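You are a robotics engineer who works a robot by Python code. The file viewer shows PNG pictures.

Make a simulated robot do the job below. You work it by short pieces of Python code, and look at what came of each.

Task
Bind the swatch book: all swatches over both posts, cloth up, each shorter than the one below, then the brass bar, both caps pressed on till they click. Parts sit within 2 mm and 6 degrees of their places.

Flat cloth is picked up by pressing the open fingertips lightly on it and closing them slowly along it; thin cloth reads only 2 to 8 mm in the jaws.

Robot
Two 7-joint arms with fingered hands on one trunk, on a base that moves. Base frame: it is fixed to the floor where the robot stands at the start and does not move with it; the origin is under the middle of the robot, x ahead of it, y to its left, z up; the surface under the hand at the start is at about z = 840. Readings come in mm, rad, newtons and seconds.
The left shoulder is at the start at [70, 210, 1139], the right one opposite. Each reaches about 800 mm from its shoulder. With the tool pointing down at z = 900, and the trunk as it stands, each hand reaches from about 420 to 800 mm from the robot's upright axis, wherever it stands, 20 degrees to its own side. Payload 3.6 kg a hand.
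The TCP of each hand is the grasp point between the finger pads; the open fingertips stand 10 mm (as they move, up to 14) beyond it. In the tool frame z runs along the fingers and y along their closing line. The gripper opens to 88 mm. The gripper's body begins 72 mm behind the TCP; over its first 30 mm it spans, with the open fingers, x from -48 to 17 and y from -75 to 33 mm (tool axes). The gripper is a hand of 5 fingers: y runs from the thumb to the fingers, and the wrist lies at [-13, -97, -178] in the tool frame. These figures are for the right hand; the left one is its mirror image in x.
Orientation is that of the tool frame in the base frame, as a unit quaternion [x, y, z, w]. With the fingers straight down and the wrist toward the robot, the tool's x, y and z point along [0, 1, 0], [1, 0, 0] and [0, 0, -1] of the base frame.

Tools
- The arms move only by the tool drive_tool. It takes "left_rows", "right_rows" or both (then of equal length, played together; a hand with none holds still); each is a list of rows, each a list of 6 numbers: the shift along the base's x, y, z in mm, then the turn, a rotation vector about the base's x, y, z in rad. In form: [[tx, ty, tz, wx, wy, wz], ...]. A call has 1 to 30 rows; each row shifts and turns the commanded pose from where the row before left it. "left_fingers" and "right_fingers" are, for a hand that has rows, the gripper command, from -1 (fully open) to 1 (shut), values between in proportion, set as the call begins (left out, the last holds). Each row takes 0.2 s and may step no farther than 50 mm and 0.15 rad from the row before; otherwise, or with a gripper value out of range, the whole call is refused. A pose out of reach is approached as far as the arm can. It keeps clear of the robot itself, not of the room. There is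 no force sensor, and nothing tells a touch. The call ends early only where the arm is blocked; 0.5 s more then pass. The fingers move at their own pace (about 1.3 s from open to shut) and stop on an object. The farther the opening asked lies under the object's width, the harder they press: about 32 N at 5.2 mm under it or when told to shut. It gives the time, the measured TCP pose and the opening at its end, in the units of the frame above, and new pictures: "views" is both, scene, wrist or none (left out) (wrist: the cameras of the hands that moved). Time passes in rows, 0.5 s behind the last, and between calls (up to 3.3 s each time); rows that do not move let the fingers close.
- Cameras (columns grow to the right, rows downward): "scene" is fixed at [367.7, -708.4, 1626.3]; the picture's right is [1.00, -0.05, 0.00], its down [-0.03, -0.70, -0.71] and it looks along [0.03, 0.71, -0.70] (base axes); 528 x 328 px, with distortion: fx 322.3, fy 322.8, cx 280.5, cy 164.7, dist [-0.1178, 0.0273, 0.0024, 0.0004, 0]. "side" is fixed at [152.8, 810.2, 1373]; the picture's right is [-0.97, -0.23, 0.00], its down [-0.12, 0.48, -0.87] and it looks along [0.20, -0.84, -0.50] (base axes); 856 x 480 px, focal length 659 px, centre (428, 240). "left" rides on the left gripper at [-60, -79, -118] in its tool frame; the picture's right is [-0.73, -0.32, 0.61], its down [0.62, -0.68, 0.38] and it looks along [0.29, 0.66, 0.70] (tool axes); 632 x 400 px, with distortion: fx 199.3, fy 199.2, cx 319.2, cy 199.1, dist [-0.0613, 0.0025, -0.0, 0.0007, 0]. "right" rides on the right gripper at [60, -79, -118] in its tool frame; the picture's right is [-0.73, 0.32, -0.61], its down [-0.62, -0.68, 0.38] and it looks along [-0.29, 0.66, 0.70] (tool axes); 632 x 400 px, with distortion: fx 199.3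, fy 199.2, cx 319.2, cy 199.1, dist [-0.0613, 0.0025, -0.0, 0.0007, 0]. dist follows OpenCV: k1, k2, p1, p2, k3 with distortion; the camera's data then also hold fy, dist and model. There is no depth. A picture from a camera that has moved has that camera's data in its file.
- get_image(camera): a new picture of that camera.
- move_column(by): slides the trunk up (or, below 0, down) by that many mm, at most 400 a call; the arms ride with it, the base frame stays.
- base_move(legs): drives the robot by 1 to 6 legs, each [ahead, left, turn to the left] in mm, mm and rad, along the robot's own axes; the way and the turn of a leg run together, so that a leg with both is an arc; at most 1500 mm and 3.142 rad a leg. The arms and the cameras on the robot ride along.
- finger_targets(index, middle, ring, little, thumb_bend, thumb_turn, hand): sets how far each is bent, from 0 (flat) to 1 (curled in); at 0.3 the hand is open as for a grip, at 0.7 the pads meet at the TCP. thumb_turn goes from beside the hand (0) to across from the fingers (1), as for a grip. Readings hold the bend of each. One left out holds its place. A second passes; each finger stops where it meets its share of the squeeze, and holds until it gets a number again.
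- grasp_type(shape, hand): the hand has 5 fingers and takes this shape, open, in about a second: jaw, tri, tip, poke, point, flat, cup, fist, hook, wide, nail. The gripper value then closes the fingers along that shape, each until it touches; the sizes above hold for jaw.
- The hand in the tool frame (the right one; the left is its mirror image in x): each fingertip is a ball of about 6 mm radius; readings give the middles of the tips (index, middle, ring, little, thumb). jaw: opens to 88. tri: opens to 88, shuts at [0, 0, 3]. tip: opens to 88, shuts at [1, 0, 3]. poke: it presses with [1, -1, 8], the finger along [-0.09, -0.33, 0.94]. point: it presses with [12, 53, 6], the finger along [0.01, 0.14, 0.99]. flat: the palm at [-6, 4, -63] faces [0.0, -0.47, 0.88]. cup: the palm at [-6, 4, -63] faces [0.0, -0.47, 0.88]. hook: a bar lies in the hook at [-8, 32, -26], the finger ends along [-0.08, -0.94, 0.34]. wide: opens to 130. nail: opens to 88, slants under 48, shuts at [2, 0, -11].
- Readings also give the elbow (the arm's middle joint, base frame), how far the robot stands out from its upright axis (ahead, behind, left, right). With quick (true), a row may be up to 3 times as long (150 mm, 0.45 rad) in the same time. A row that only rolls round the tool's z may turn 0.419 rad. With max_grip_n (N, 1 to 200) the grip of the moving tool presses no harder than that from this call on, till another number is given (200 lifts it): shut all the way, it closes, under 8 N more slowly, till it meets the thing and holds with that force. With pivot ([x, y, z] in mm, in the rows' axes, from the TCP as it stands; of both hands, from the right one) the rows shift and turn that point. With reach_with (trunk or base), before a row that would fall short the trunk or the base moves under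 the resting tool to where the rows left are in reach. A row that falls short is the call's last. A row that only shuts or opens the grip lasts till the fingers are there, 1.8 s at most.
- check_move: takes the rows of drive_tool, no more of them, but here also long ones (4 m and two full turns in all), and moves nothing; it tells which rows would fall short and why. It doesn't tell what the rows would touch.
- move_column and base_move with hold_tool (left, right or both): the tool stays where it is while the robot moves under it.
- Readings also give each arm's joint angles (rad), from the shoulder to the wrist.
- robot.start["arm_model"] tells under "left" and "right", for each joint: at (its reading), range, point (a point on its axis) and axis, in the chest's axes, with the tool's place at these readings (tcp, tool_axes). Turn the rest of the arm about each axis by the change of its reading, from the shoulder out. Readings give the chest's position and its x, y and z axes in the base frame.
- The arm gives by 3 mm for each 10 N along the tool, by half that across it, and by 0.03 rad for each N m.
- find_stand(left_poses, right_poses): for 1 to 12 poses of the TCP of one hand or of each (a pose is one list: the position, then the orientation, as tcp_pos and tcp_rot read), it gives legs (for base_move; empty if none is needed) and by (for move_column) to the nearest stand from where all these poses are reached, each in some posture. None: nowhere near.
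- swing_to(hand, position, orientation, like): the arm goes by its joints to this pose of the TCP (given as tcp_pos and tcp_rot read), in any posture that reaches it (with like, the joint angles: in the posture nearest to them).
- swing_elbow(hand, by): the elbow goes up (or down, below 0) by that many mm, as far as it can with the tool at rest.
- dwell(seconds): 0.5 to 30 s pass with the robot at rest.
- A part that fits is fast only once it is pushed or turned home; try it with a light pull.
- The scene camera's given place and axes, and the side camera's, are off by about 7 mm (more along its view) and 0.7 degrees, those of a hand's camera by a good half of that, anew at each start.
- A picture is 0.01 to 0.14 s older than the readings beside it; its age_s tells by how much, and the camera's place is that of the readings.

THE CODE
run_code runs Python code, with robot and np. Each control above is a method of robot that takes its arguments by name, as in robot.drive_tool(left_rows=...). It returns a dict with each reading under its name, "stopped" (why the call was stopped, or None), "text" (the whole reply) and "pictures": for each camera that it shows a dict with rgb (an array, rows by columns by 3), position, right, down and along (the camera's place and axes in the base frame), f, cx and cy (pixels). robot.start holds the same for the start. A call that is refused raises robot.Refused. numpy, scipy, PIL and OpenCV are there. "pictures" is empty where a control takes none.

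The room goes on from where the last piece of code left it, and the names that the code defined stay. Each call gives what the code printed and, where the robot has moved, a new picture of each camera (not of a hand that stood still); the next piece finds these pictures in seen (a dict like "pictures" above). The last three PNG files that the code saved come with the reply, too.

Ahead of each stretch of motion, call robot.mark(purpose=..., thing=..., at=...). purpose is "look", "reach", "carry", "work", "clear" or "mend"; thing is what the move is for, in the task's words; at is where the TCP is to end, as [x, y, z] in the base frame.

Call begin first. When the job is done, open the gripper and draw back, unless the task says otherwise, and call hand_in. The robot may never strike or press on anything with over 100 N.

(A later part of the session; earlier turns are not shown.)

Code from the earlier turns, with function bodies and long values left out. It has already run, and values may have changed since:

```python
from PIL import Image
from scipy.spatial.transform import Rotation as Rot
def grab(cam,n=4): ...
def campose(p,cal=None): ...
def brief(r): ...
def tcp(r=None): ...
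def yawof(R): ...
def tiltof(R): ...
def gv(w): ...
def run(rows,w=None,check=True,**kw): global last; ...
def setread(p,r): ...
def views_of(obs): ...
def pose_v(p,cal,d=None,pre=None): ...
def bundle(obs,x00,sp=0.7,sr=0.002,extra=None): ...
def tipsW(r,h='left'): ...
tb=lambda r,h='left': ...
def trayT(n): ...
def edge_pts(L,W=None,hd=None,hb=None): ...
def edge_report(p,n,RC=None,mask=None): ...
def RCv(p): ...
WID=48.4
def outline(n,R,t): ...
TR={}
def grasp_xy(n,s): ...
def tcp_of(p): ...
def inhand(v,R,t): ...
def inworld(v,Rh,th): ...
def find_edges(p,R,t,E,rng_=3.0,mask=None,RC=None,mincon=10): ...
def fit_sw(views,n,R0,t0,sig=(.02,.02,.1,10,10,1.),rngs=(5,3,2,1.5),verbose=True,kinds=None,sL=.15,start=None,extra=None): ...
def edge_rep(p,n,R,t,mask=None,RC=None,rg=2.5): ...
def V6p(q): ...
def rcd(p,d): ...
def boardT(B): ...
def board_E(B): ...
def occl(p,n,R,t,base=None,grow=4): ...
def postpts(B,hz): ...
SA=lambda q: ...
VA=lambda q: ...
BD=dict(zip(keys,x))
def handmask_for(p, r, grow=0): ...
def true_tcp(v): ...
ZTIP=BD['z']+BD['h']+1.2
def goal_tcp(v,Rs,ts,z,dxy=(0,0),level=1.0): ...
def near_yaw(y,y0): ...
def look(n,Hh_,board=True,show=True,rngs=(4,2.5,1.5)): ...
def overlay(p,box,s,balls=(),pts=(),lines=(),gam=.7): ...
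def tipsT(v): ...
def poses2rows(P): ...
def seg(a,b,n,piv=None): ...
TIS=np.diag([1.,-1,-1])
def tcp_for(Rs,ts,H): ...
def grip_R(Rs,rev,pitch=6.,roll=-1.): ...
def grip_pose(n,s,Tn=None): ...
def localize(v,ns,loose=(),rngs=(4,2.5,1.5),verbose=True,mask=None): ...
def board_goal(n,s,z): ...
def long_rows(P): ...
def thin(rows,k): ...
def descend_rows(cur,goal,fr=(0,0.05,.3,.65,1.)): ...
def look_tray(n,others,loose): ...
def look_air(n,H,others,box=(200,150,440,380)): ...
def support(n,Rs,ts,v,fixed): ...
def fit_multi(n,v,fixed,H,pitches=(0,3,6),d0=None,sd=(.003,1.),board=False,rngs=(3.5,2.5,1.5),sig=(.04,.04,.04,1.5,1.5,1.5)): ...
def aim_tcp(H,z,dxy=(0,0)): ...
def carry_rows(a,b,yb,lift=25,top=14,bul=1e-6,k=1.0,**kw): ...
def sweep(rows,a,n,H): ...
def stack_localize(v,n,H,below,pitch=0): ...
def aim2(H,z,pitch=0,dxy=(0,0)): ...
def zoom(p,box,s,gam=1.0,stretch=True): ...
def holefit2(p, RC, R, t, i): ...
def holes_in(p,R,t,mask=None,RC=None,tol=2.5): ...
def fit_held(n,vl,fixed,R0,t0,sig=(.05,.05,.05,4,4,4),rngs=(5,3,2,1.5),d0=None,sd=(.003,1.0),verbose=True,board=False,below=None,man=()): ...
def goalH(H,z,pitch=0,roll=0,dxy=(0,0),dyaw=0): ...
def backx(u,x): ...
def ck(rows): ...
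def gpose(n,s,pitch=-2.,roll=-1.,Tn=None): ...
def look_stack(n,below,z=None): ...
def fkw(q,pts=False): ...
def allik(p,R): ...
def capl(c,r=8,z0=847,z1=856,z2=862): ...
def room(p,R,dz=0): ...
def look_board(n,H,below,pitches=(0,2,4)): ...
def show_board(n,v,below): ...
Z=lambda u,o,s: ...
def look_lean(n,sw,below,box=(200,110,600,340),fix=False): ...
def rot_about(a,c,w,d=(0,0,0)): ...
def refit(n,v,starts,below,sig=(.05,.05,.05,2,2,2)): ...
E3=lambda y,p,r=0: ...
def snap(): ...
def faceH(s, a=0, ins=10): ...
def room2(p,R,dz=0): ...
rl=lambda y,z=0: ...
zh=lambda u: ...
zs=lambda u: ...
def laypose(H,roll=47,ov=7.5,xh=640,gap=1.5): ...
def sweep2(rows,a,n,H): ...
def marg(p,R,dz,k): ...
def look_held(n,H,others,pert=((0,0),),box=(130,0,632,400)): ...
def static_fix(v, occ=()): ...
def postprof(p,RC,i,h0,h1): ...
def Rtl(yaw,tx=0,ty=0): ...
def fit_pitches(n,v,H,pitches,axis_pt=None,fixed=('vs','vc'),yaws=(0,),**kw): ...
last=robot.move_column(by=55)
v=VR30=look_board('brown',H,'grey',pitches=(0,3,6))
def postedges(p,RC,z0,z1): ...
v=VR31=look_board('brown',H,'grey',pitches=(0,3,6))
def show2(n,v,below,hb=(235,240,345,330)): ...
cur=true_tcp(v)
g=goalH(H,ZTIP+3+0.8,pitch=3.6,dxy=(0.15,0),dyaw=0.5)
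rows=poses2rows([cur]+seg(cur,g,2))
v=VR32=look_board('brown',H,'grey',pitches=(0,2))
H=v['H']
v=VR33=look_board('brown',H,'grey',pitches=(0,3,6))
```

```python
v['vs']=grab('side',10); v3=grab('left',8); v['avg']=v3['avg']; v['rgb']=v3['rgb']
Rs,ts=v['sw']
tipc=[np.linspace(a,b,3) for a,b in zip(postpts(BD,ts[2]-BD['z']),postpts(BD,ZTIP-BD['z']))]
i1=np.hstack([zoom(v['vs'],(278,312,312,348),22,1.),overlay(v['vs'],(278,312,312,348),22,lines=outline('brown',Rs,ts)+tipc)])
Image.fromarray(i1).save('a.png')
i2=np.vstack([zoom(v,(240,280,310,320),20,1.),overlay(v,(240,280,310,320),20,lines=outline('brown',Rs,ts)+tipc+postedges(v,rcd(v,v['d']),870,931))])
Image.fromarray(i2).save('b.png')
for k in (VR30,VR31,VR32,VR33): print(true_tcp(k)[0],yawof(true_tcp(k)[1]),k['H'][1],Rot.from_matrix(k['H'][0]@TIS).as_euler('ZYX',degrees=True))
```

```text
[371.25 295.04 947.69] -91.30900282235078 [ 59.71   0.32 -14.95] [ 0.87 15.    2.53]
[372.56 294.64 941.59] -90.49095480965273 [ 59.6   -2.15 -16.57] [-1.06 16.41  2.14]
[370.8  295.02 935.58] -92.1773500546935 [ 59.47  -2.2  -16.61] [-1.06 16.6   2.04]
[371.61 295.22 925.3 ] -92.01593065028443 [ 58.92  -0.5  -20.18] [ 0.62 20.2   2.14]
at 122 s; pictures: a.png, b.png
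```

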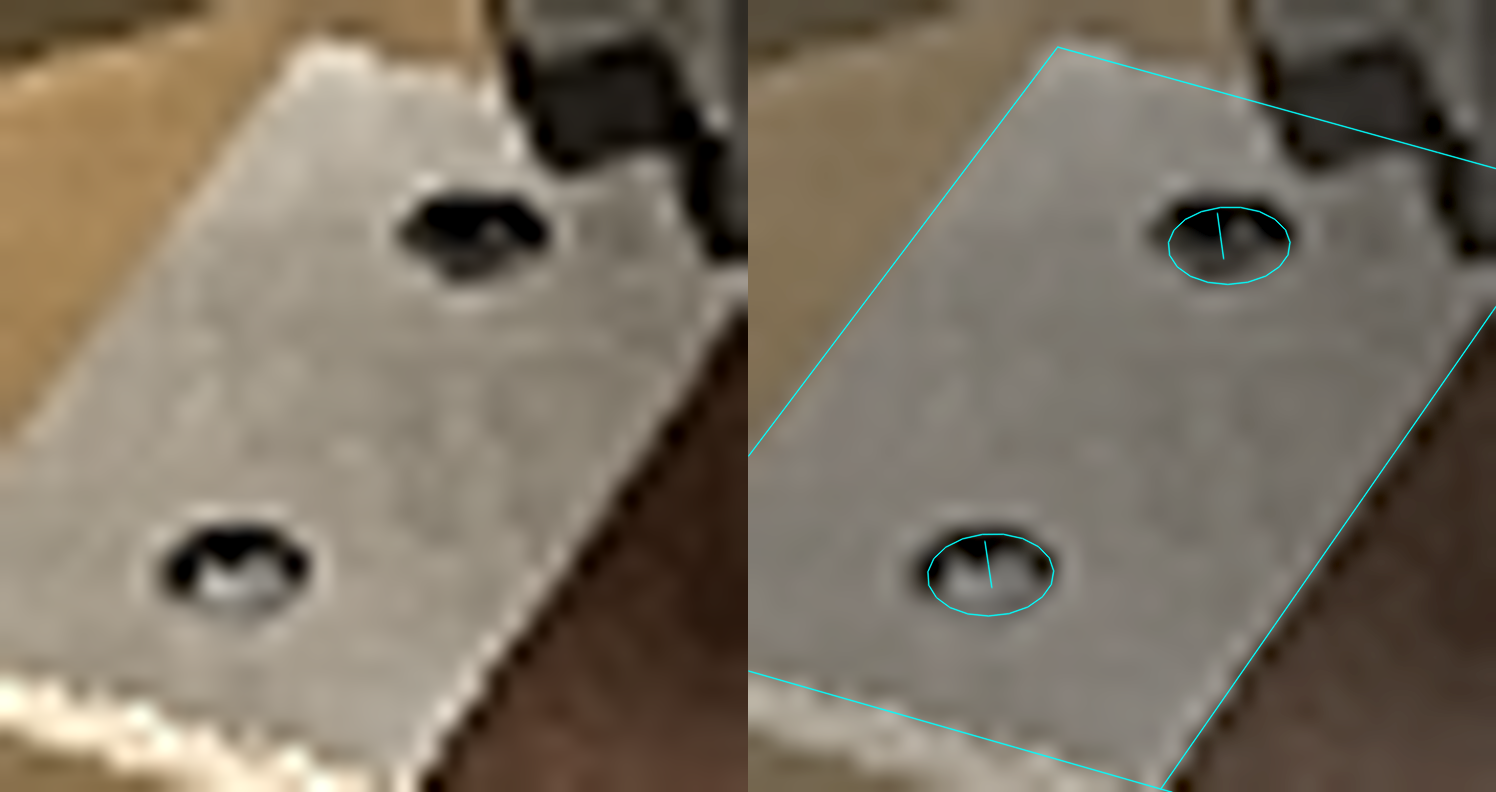

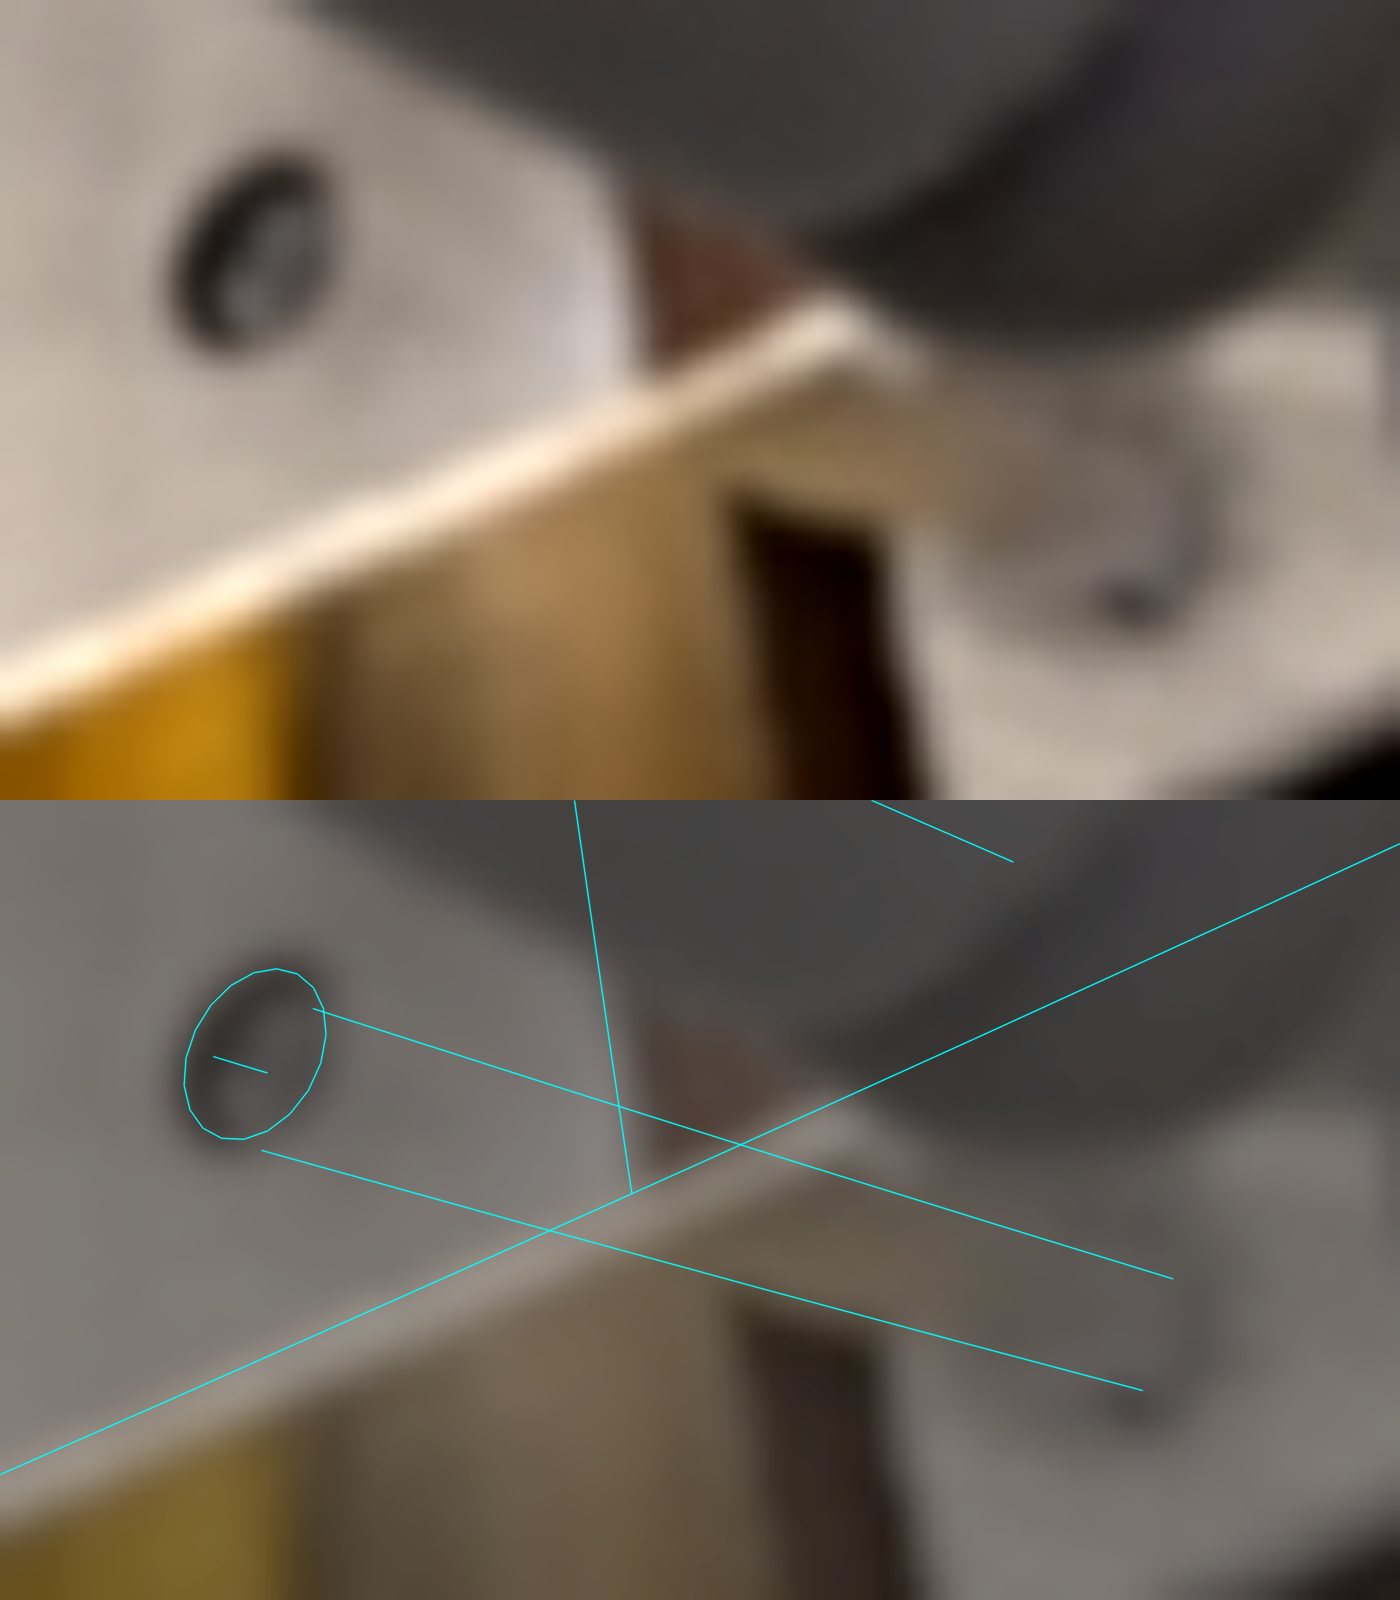

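```python
H=v['H']
run([[-0.5,1.1,0.3,0,0,0],[0,0,-2,0,0,0],[0,0,-2.5,0,0,0]]); print(last['left_fingertips'])
v=VR34=look_board('brown',H,'grey',pitches=(0,2,4)); show2('brown',v,'grey'); print(true_tcp(v)[0])
```

```text
t 123.3 None [371.5 297.8 920.3] yaw -91.96 tilt [-1.85 12.77] w 40.6 q [-0.17  1.79 -0.93  1.22 -0.25  1.33  0.82] el [ 253.  277. 1293.] chest 1248.4
[[0.7, 26.9, 2.9], [8.6, -1.9, -49.6], [21.9, -3.5, -54.7], [31.0, -4.9, -58.6], [0.8, -28.4, 3.0]]
brown score 213 (start 2) t [433.4  295.14 926.08] yaw -2.21 head up 6.21 roll -0.24 d [-0.14  0.01  0.03] [ 0.97 -2.55  1.45]
   tcp in swatch frame [-62.06  -0.87   1.36] pitch in hand -18.86 tips [[-62.1, -27.9, -0.6], [-37.9, 2.9, 45.4], [-23.7, 4.7, 45.9], [-13.8, 6.2, 46.6], [-62.6, 27.4, -2.8]]
   off aim [0.41 0.02] height of underside over tips -11.9 yaw err -0.98
[371.57 296.66 920.71]
at 123 s; pictures: scene, left, side, a.png
```

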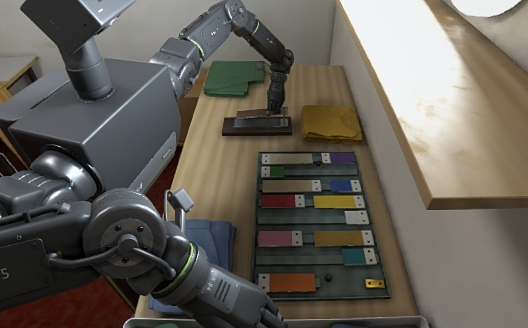

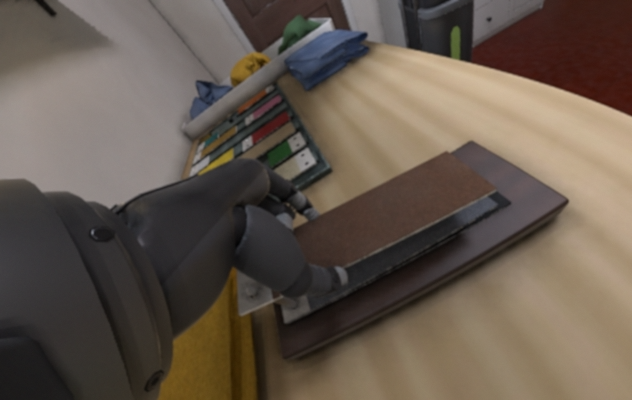

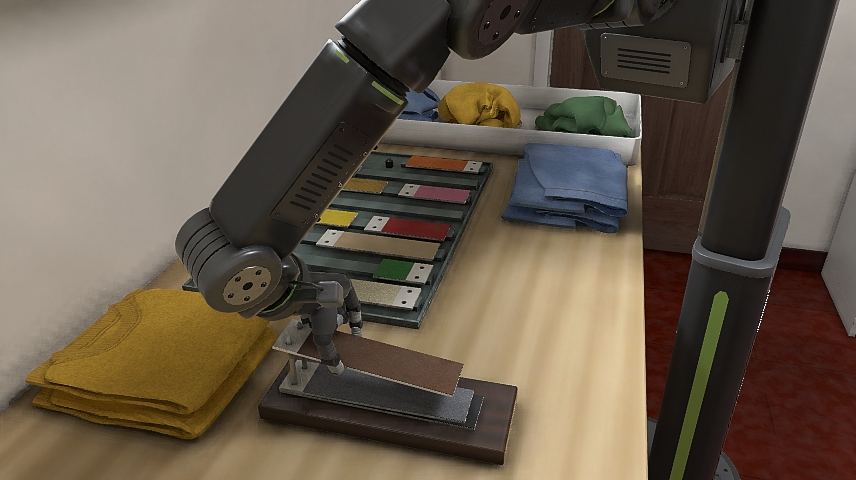

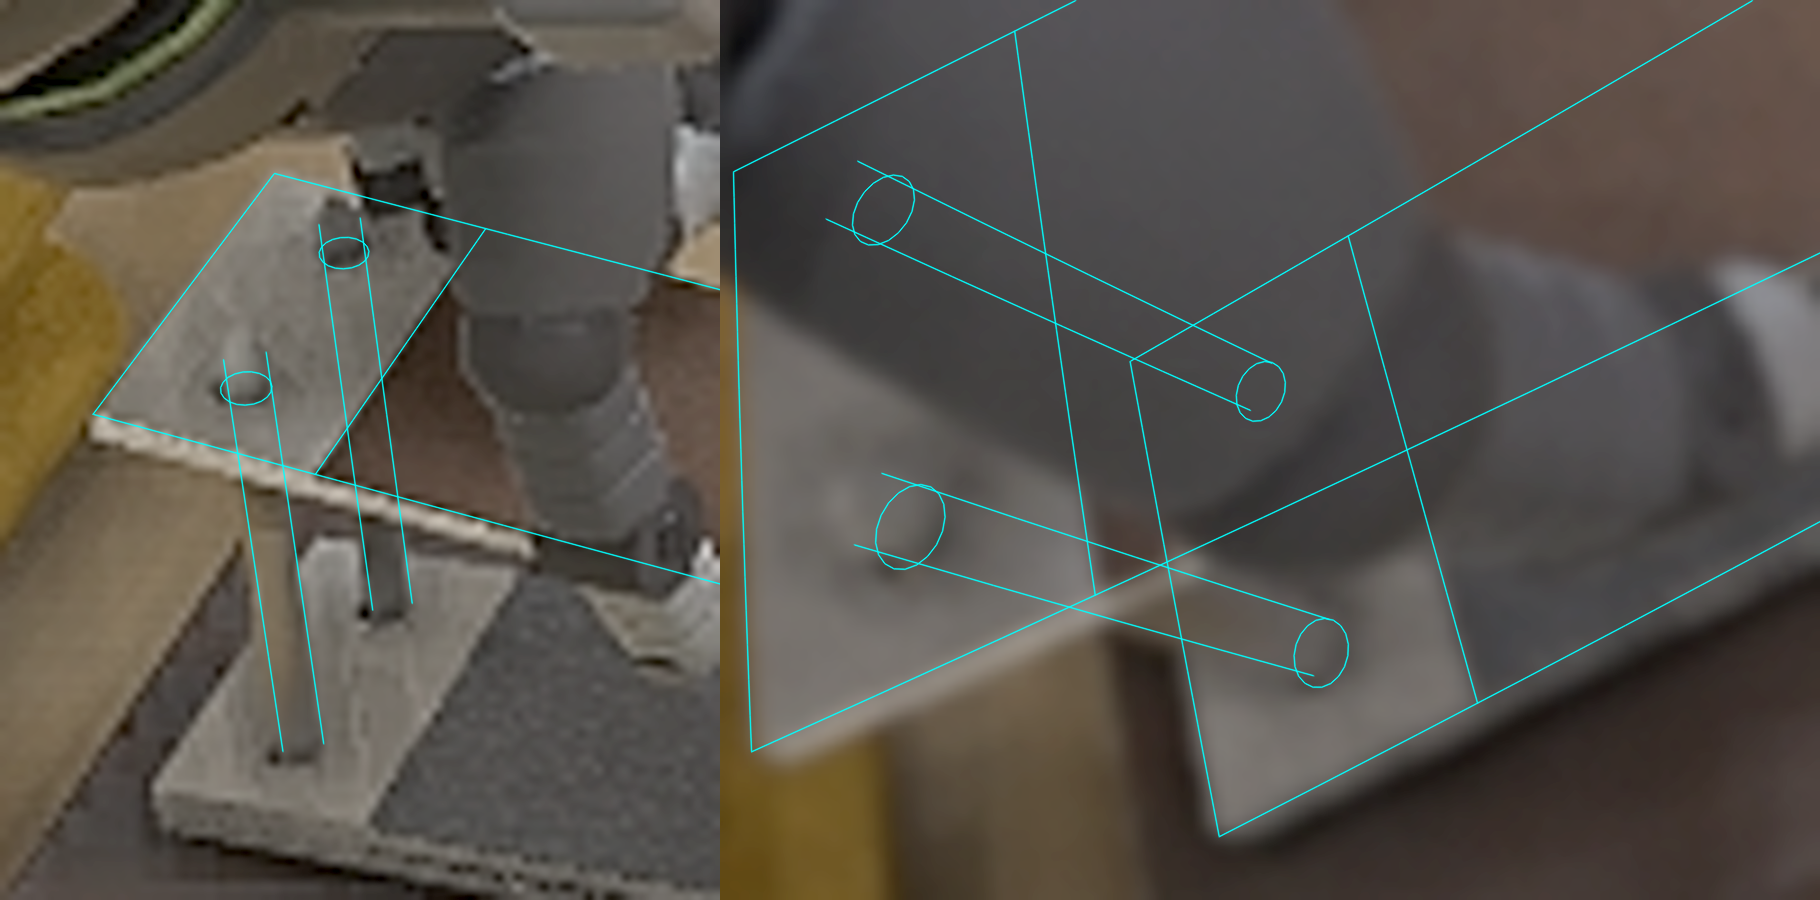

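```python
H=v['H']
run([[-0.45,0,-3,0,0,0],[0,0,-5,0,0,0],[0,0,-5,0,0,0]]); print(last['left_fingertips'])
v=VR35=look_board('brown',H,'grey',pitches=(0,2,4)); show2('brown',v,'grey'); print(true_tcp(v)[0])
```

```text
t 124.3 None [371.6 298.8 907.7] yaw -91.84 tilt [-1.98 12.55] w 40.6 q [-0.17  1.75 -0.92  1.19 -0.27  1.32  0.82] el [ 254.  281. 1279.] chest 1248.8
[[0.7, 26.9, 2.9], [8.6, -1.9, -49.6], [21.9, -3.5, -54.7], [31.0, -4.9, -58.6], [0.8, -28.4, 3.0]]
brown score 131 (start 4) t [433.52 291.22 919.97] yaw -3.13 head up 13.87 roll 0.84 d [-0.07 -0.   -0.06] [ 0.6  -1.82  1.37]
   tcp in swatch frame [-62.42   1.42   3.19] pitch in hand -26.37 tips [[-62.2, -25.6, 1.6], [-32.8, 6.3, 43.7], [-18.7, 8.3, 42.2], [-8.9, 10.0, 41.6], [-64.0, 29.6, -1.3]]
   off aim [ 0.73 -3.88] height of underside over tips -18.0 yaw err -1.90
[372.32 295.94 908.13]
at 124 s; pictures: scene, left, side, a.png
```

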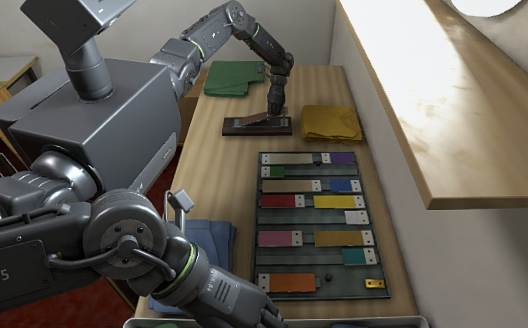

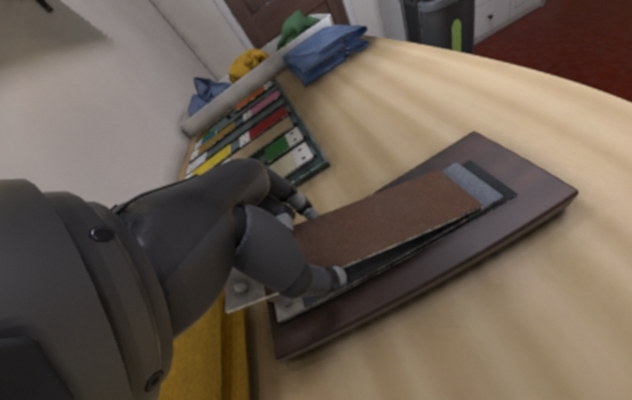

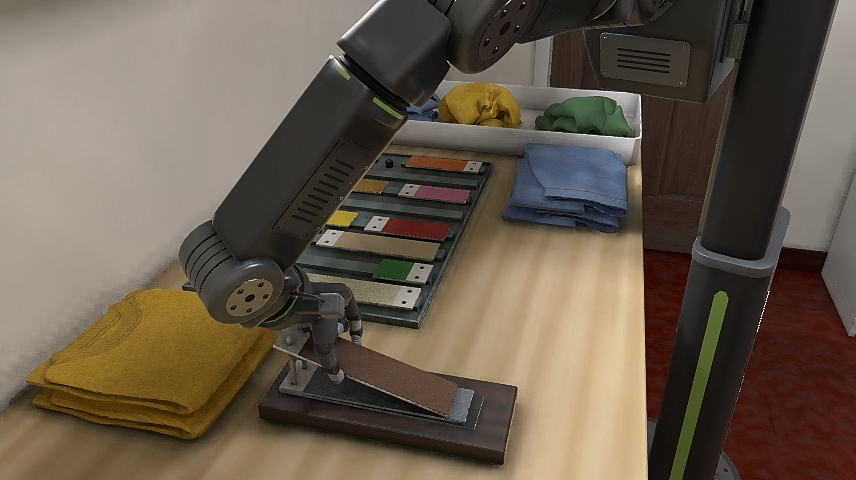

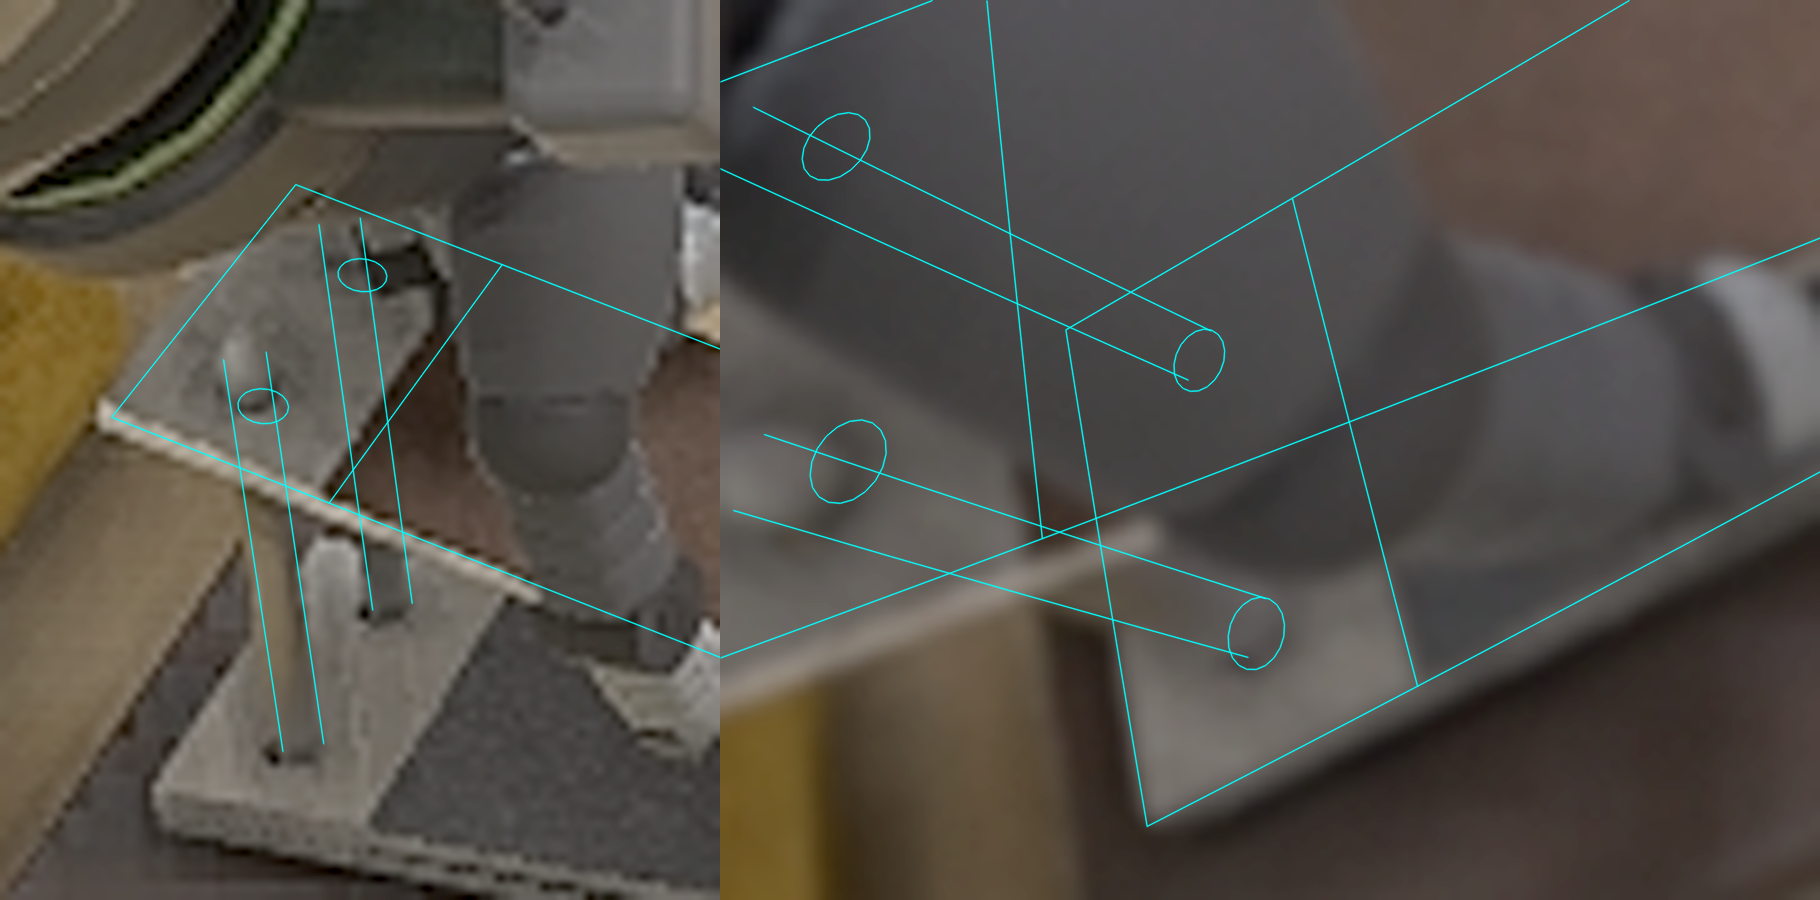

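```python
w2=WID/2
refit('brown',v,[(E3(-2,p_,0),np.array([433.6,295.1,z_])) for p_,z_ in ((15,924),(16.5,925),(17.5,926))],'grey'); show2('brown',v,'grey',(225,240,335,330))
Rs,ts=v['sw']
Image.fromarray(np.vstack([zoom(v['vs'],(255,310,515,450),6,.8),overlay(v['vs'],(255,310,515,450),6,lines=outline('brown',Rs,ts))])).save('b.png'); print(true_tcp(v)[0])
```

```text
score 181 t [433.54 294.48 924.56] yaw -1.63 head up 15.96 roll -0.20 d [ 0.11 -1.62  1.82]
corners [[449.0, 318.2, 925.6], [447.5, 269.9, 925.7], [258.2, 323.7, 871.0], [256.8, 275.3, 871.1]]
post tips in card [[2.4, 14.0, 10.1], [2.6, -12.9, 10.0]] tips [[-64.2, -27.1, -0.3], [-32.7, 3.5, 41.1], [-18.6, 5.2, 39.2], [-8.7, 6.7, 38.3], [-64.8, 28.2, -2.4]] tcp [-63.8  -0.1   1.6]
[371.83 296.13 908.57]
at 124 s; pictures: a.png, b.png
```

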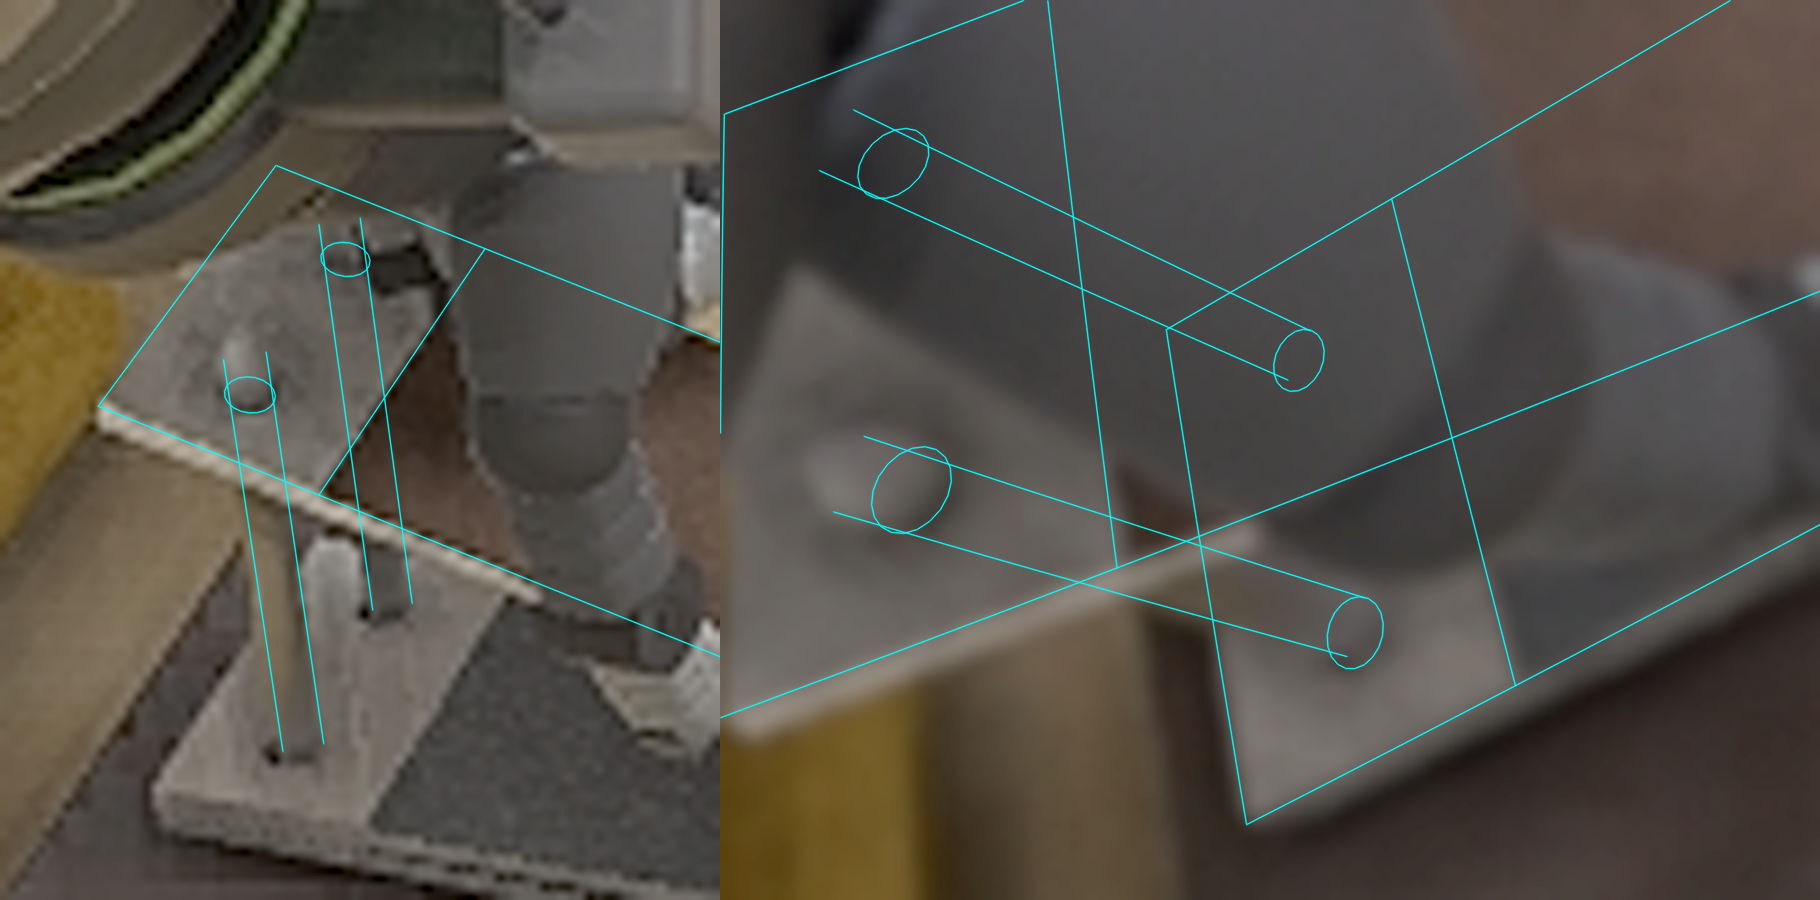

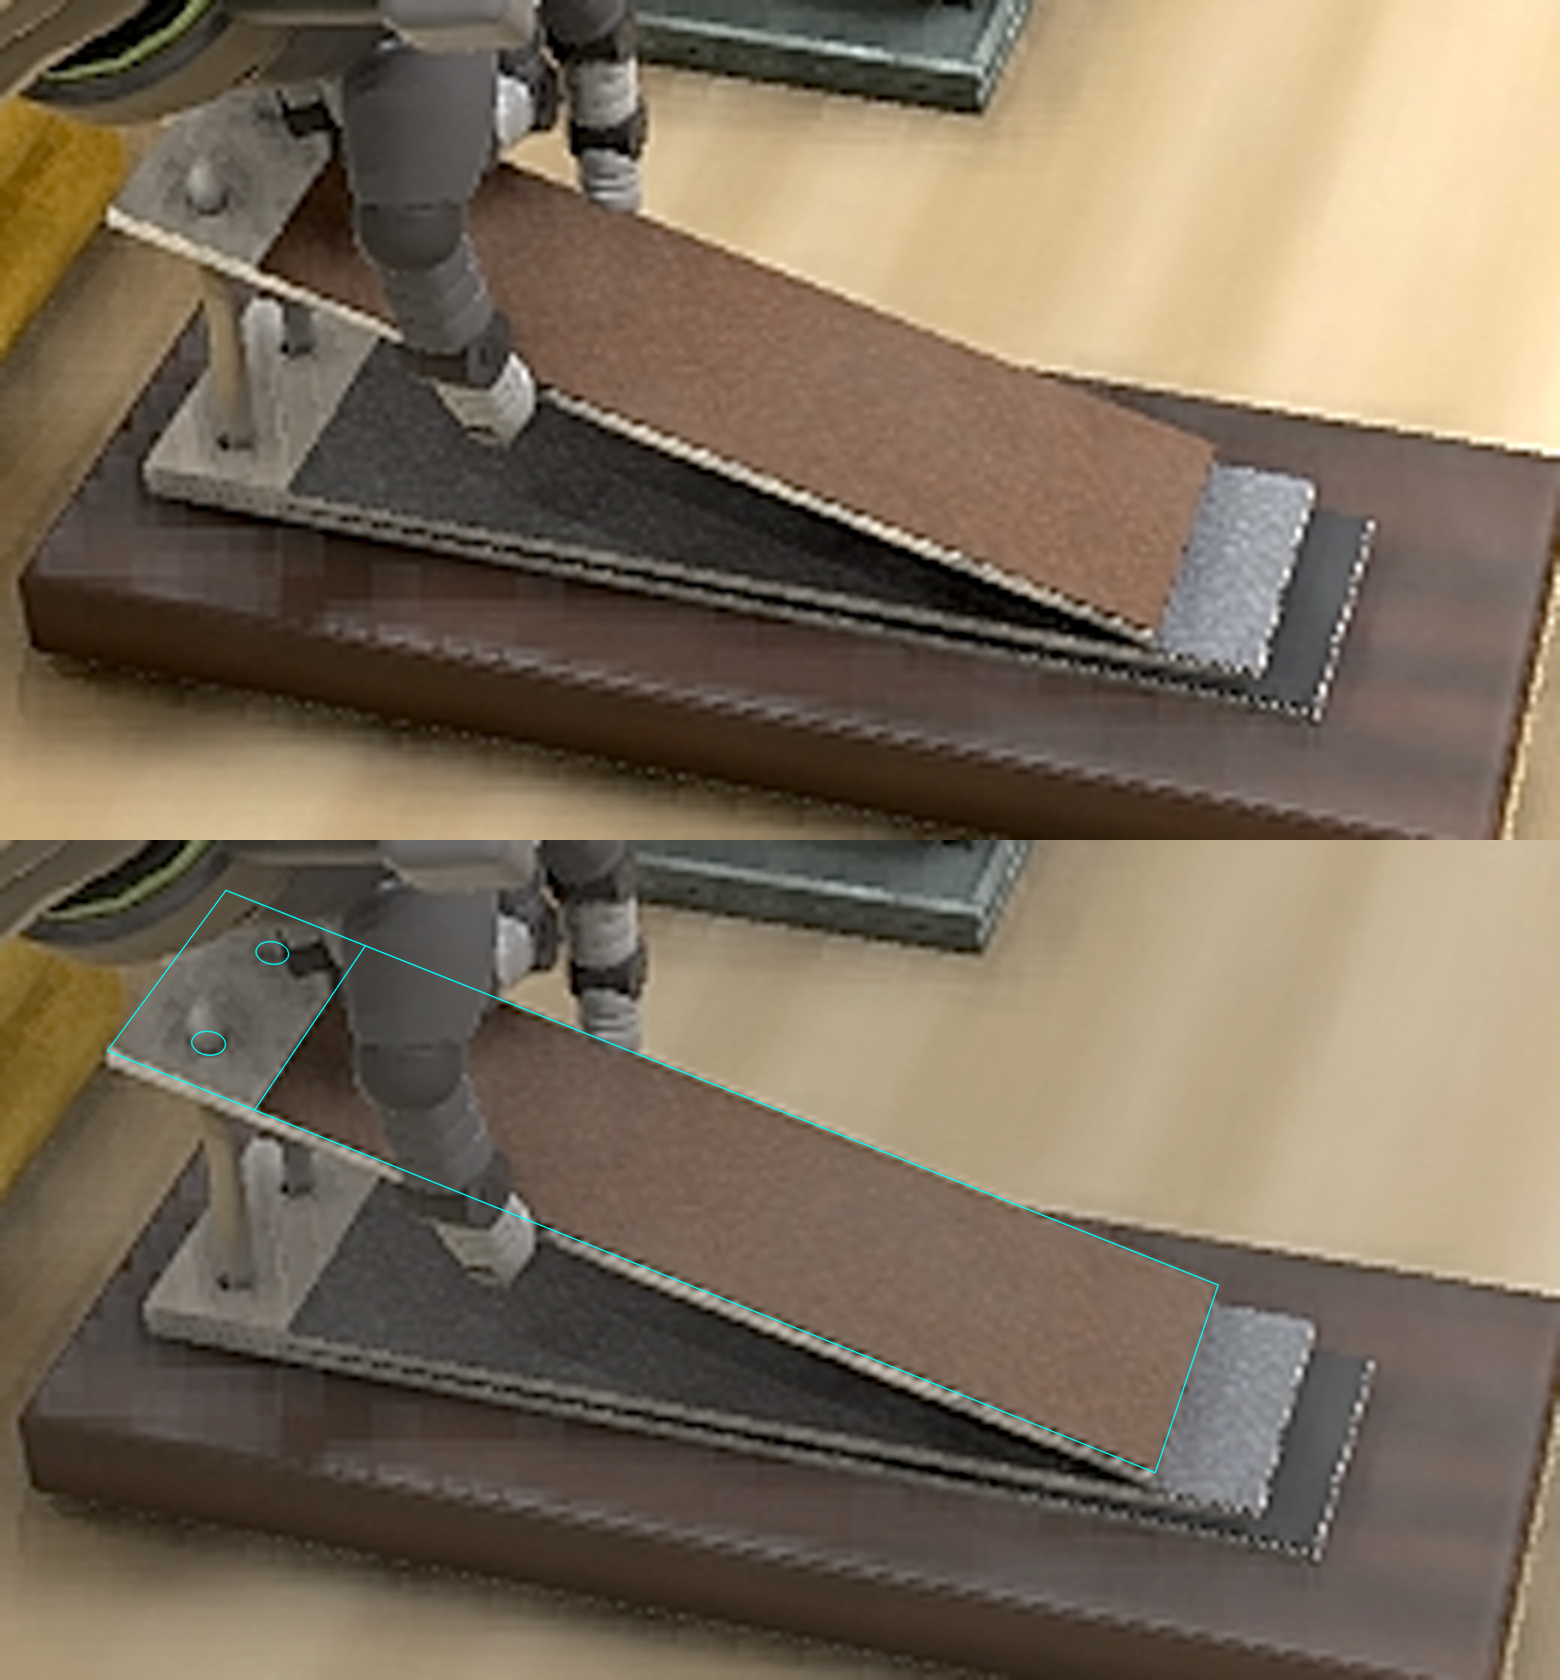

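```python
VR35=v; H=v['H']
run([[0.6,0,-1,0,0,0],[0,0,-2.2,0,0,0]]); print(last['left_fingertips'])
v=VR36=snap()
refit('brown',v,[(E3(-1.7,p_,0),np.array([433.5,294.9,872.6+184*np.sin(np.radians(p_))])) for p_ in (14,15.2,16.4)],'grey'); show2('brown',v,'grey',(225,240,335,330)); print(true_tcp(v)[0])
Rs,ts=v['sw']
Image.fromarray(np.vstack([zoom(v['vs'],(255,310,515,450),6,.8),overlay(v['vs'],(255,310,515,450),6,lines=outline('brown',Rs,ts))])).save('b.png')
```

```text
t 125.4 None [372.  299.8 903.4] yaw -92.08 tilt [-1.95 12.9 ] w 33.7 q [-0.18  1.74 -0.91  1.19 -0.28  1.33  0.83] el [ 253.  279. 1272.] chest 1248.4
[[-1.0, 19.9, 1.7], [8.6, -1.9, -49.6], [21.9, -3.5, -54.7], [31.0, -4.9, -58.6], [-0.5, -19.8, 0.5]]
score 47 t [439.45 296.92 924.7 ] yaw 2.01 head up 19.26 roll 13.91 d [-0.03  2.23  1.13]
corners [[451.2, 321.5, 932.5], [456.9, 274.9, 920.9], [263.9, 314.9, 867.1], [269.6, 268.3, 855.4]]
post tips in card [[-1.9, 14.4, 8.1], [-3.3, -11.5, 15.4]] tips [[-73.9, -11.2, 5.9], [-37.5, 19.7, 36.1], [-23.4, 19.7, 33.2], [-13.6, 20.1, 31.5], [-70.8, 26.7, -5.7]] tcp [-71.2   7.9   0.6]
[371.2  302.04 903.67]
at 125 s; pictures: scene, left, side, a.png, b.png
```

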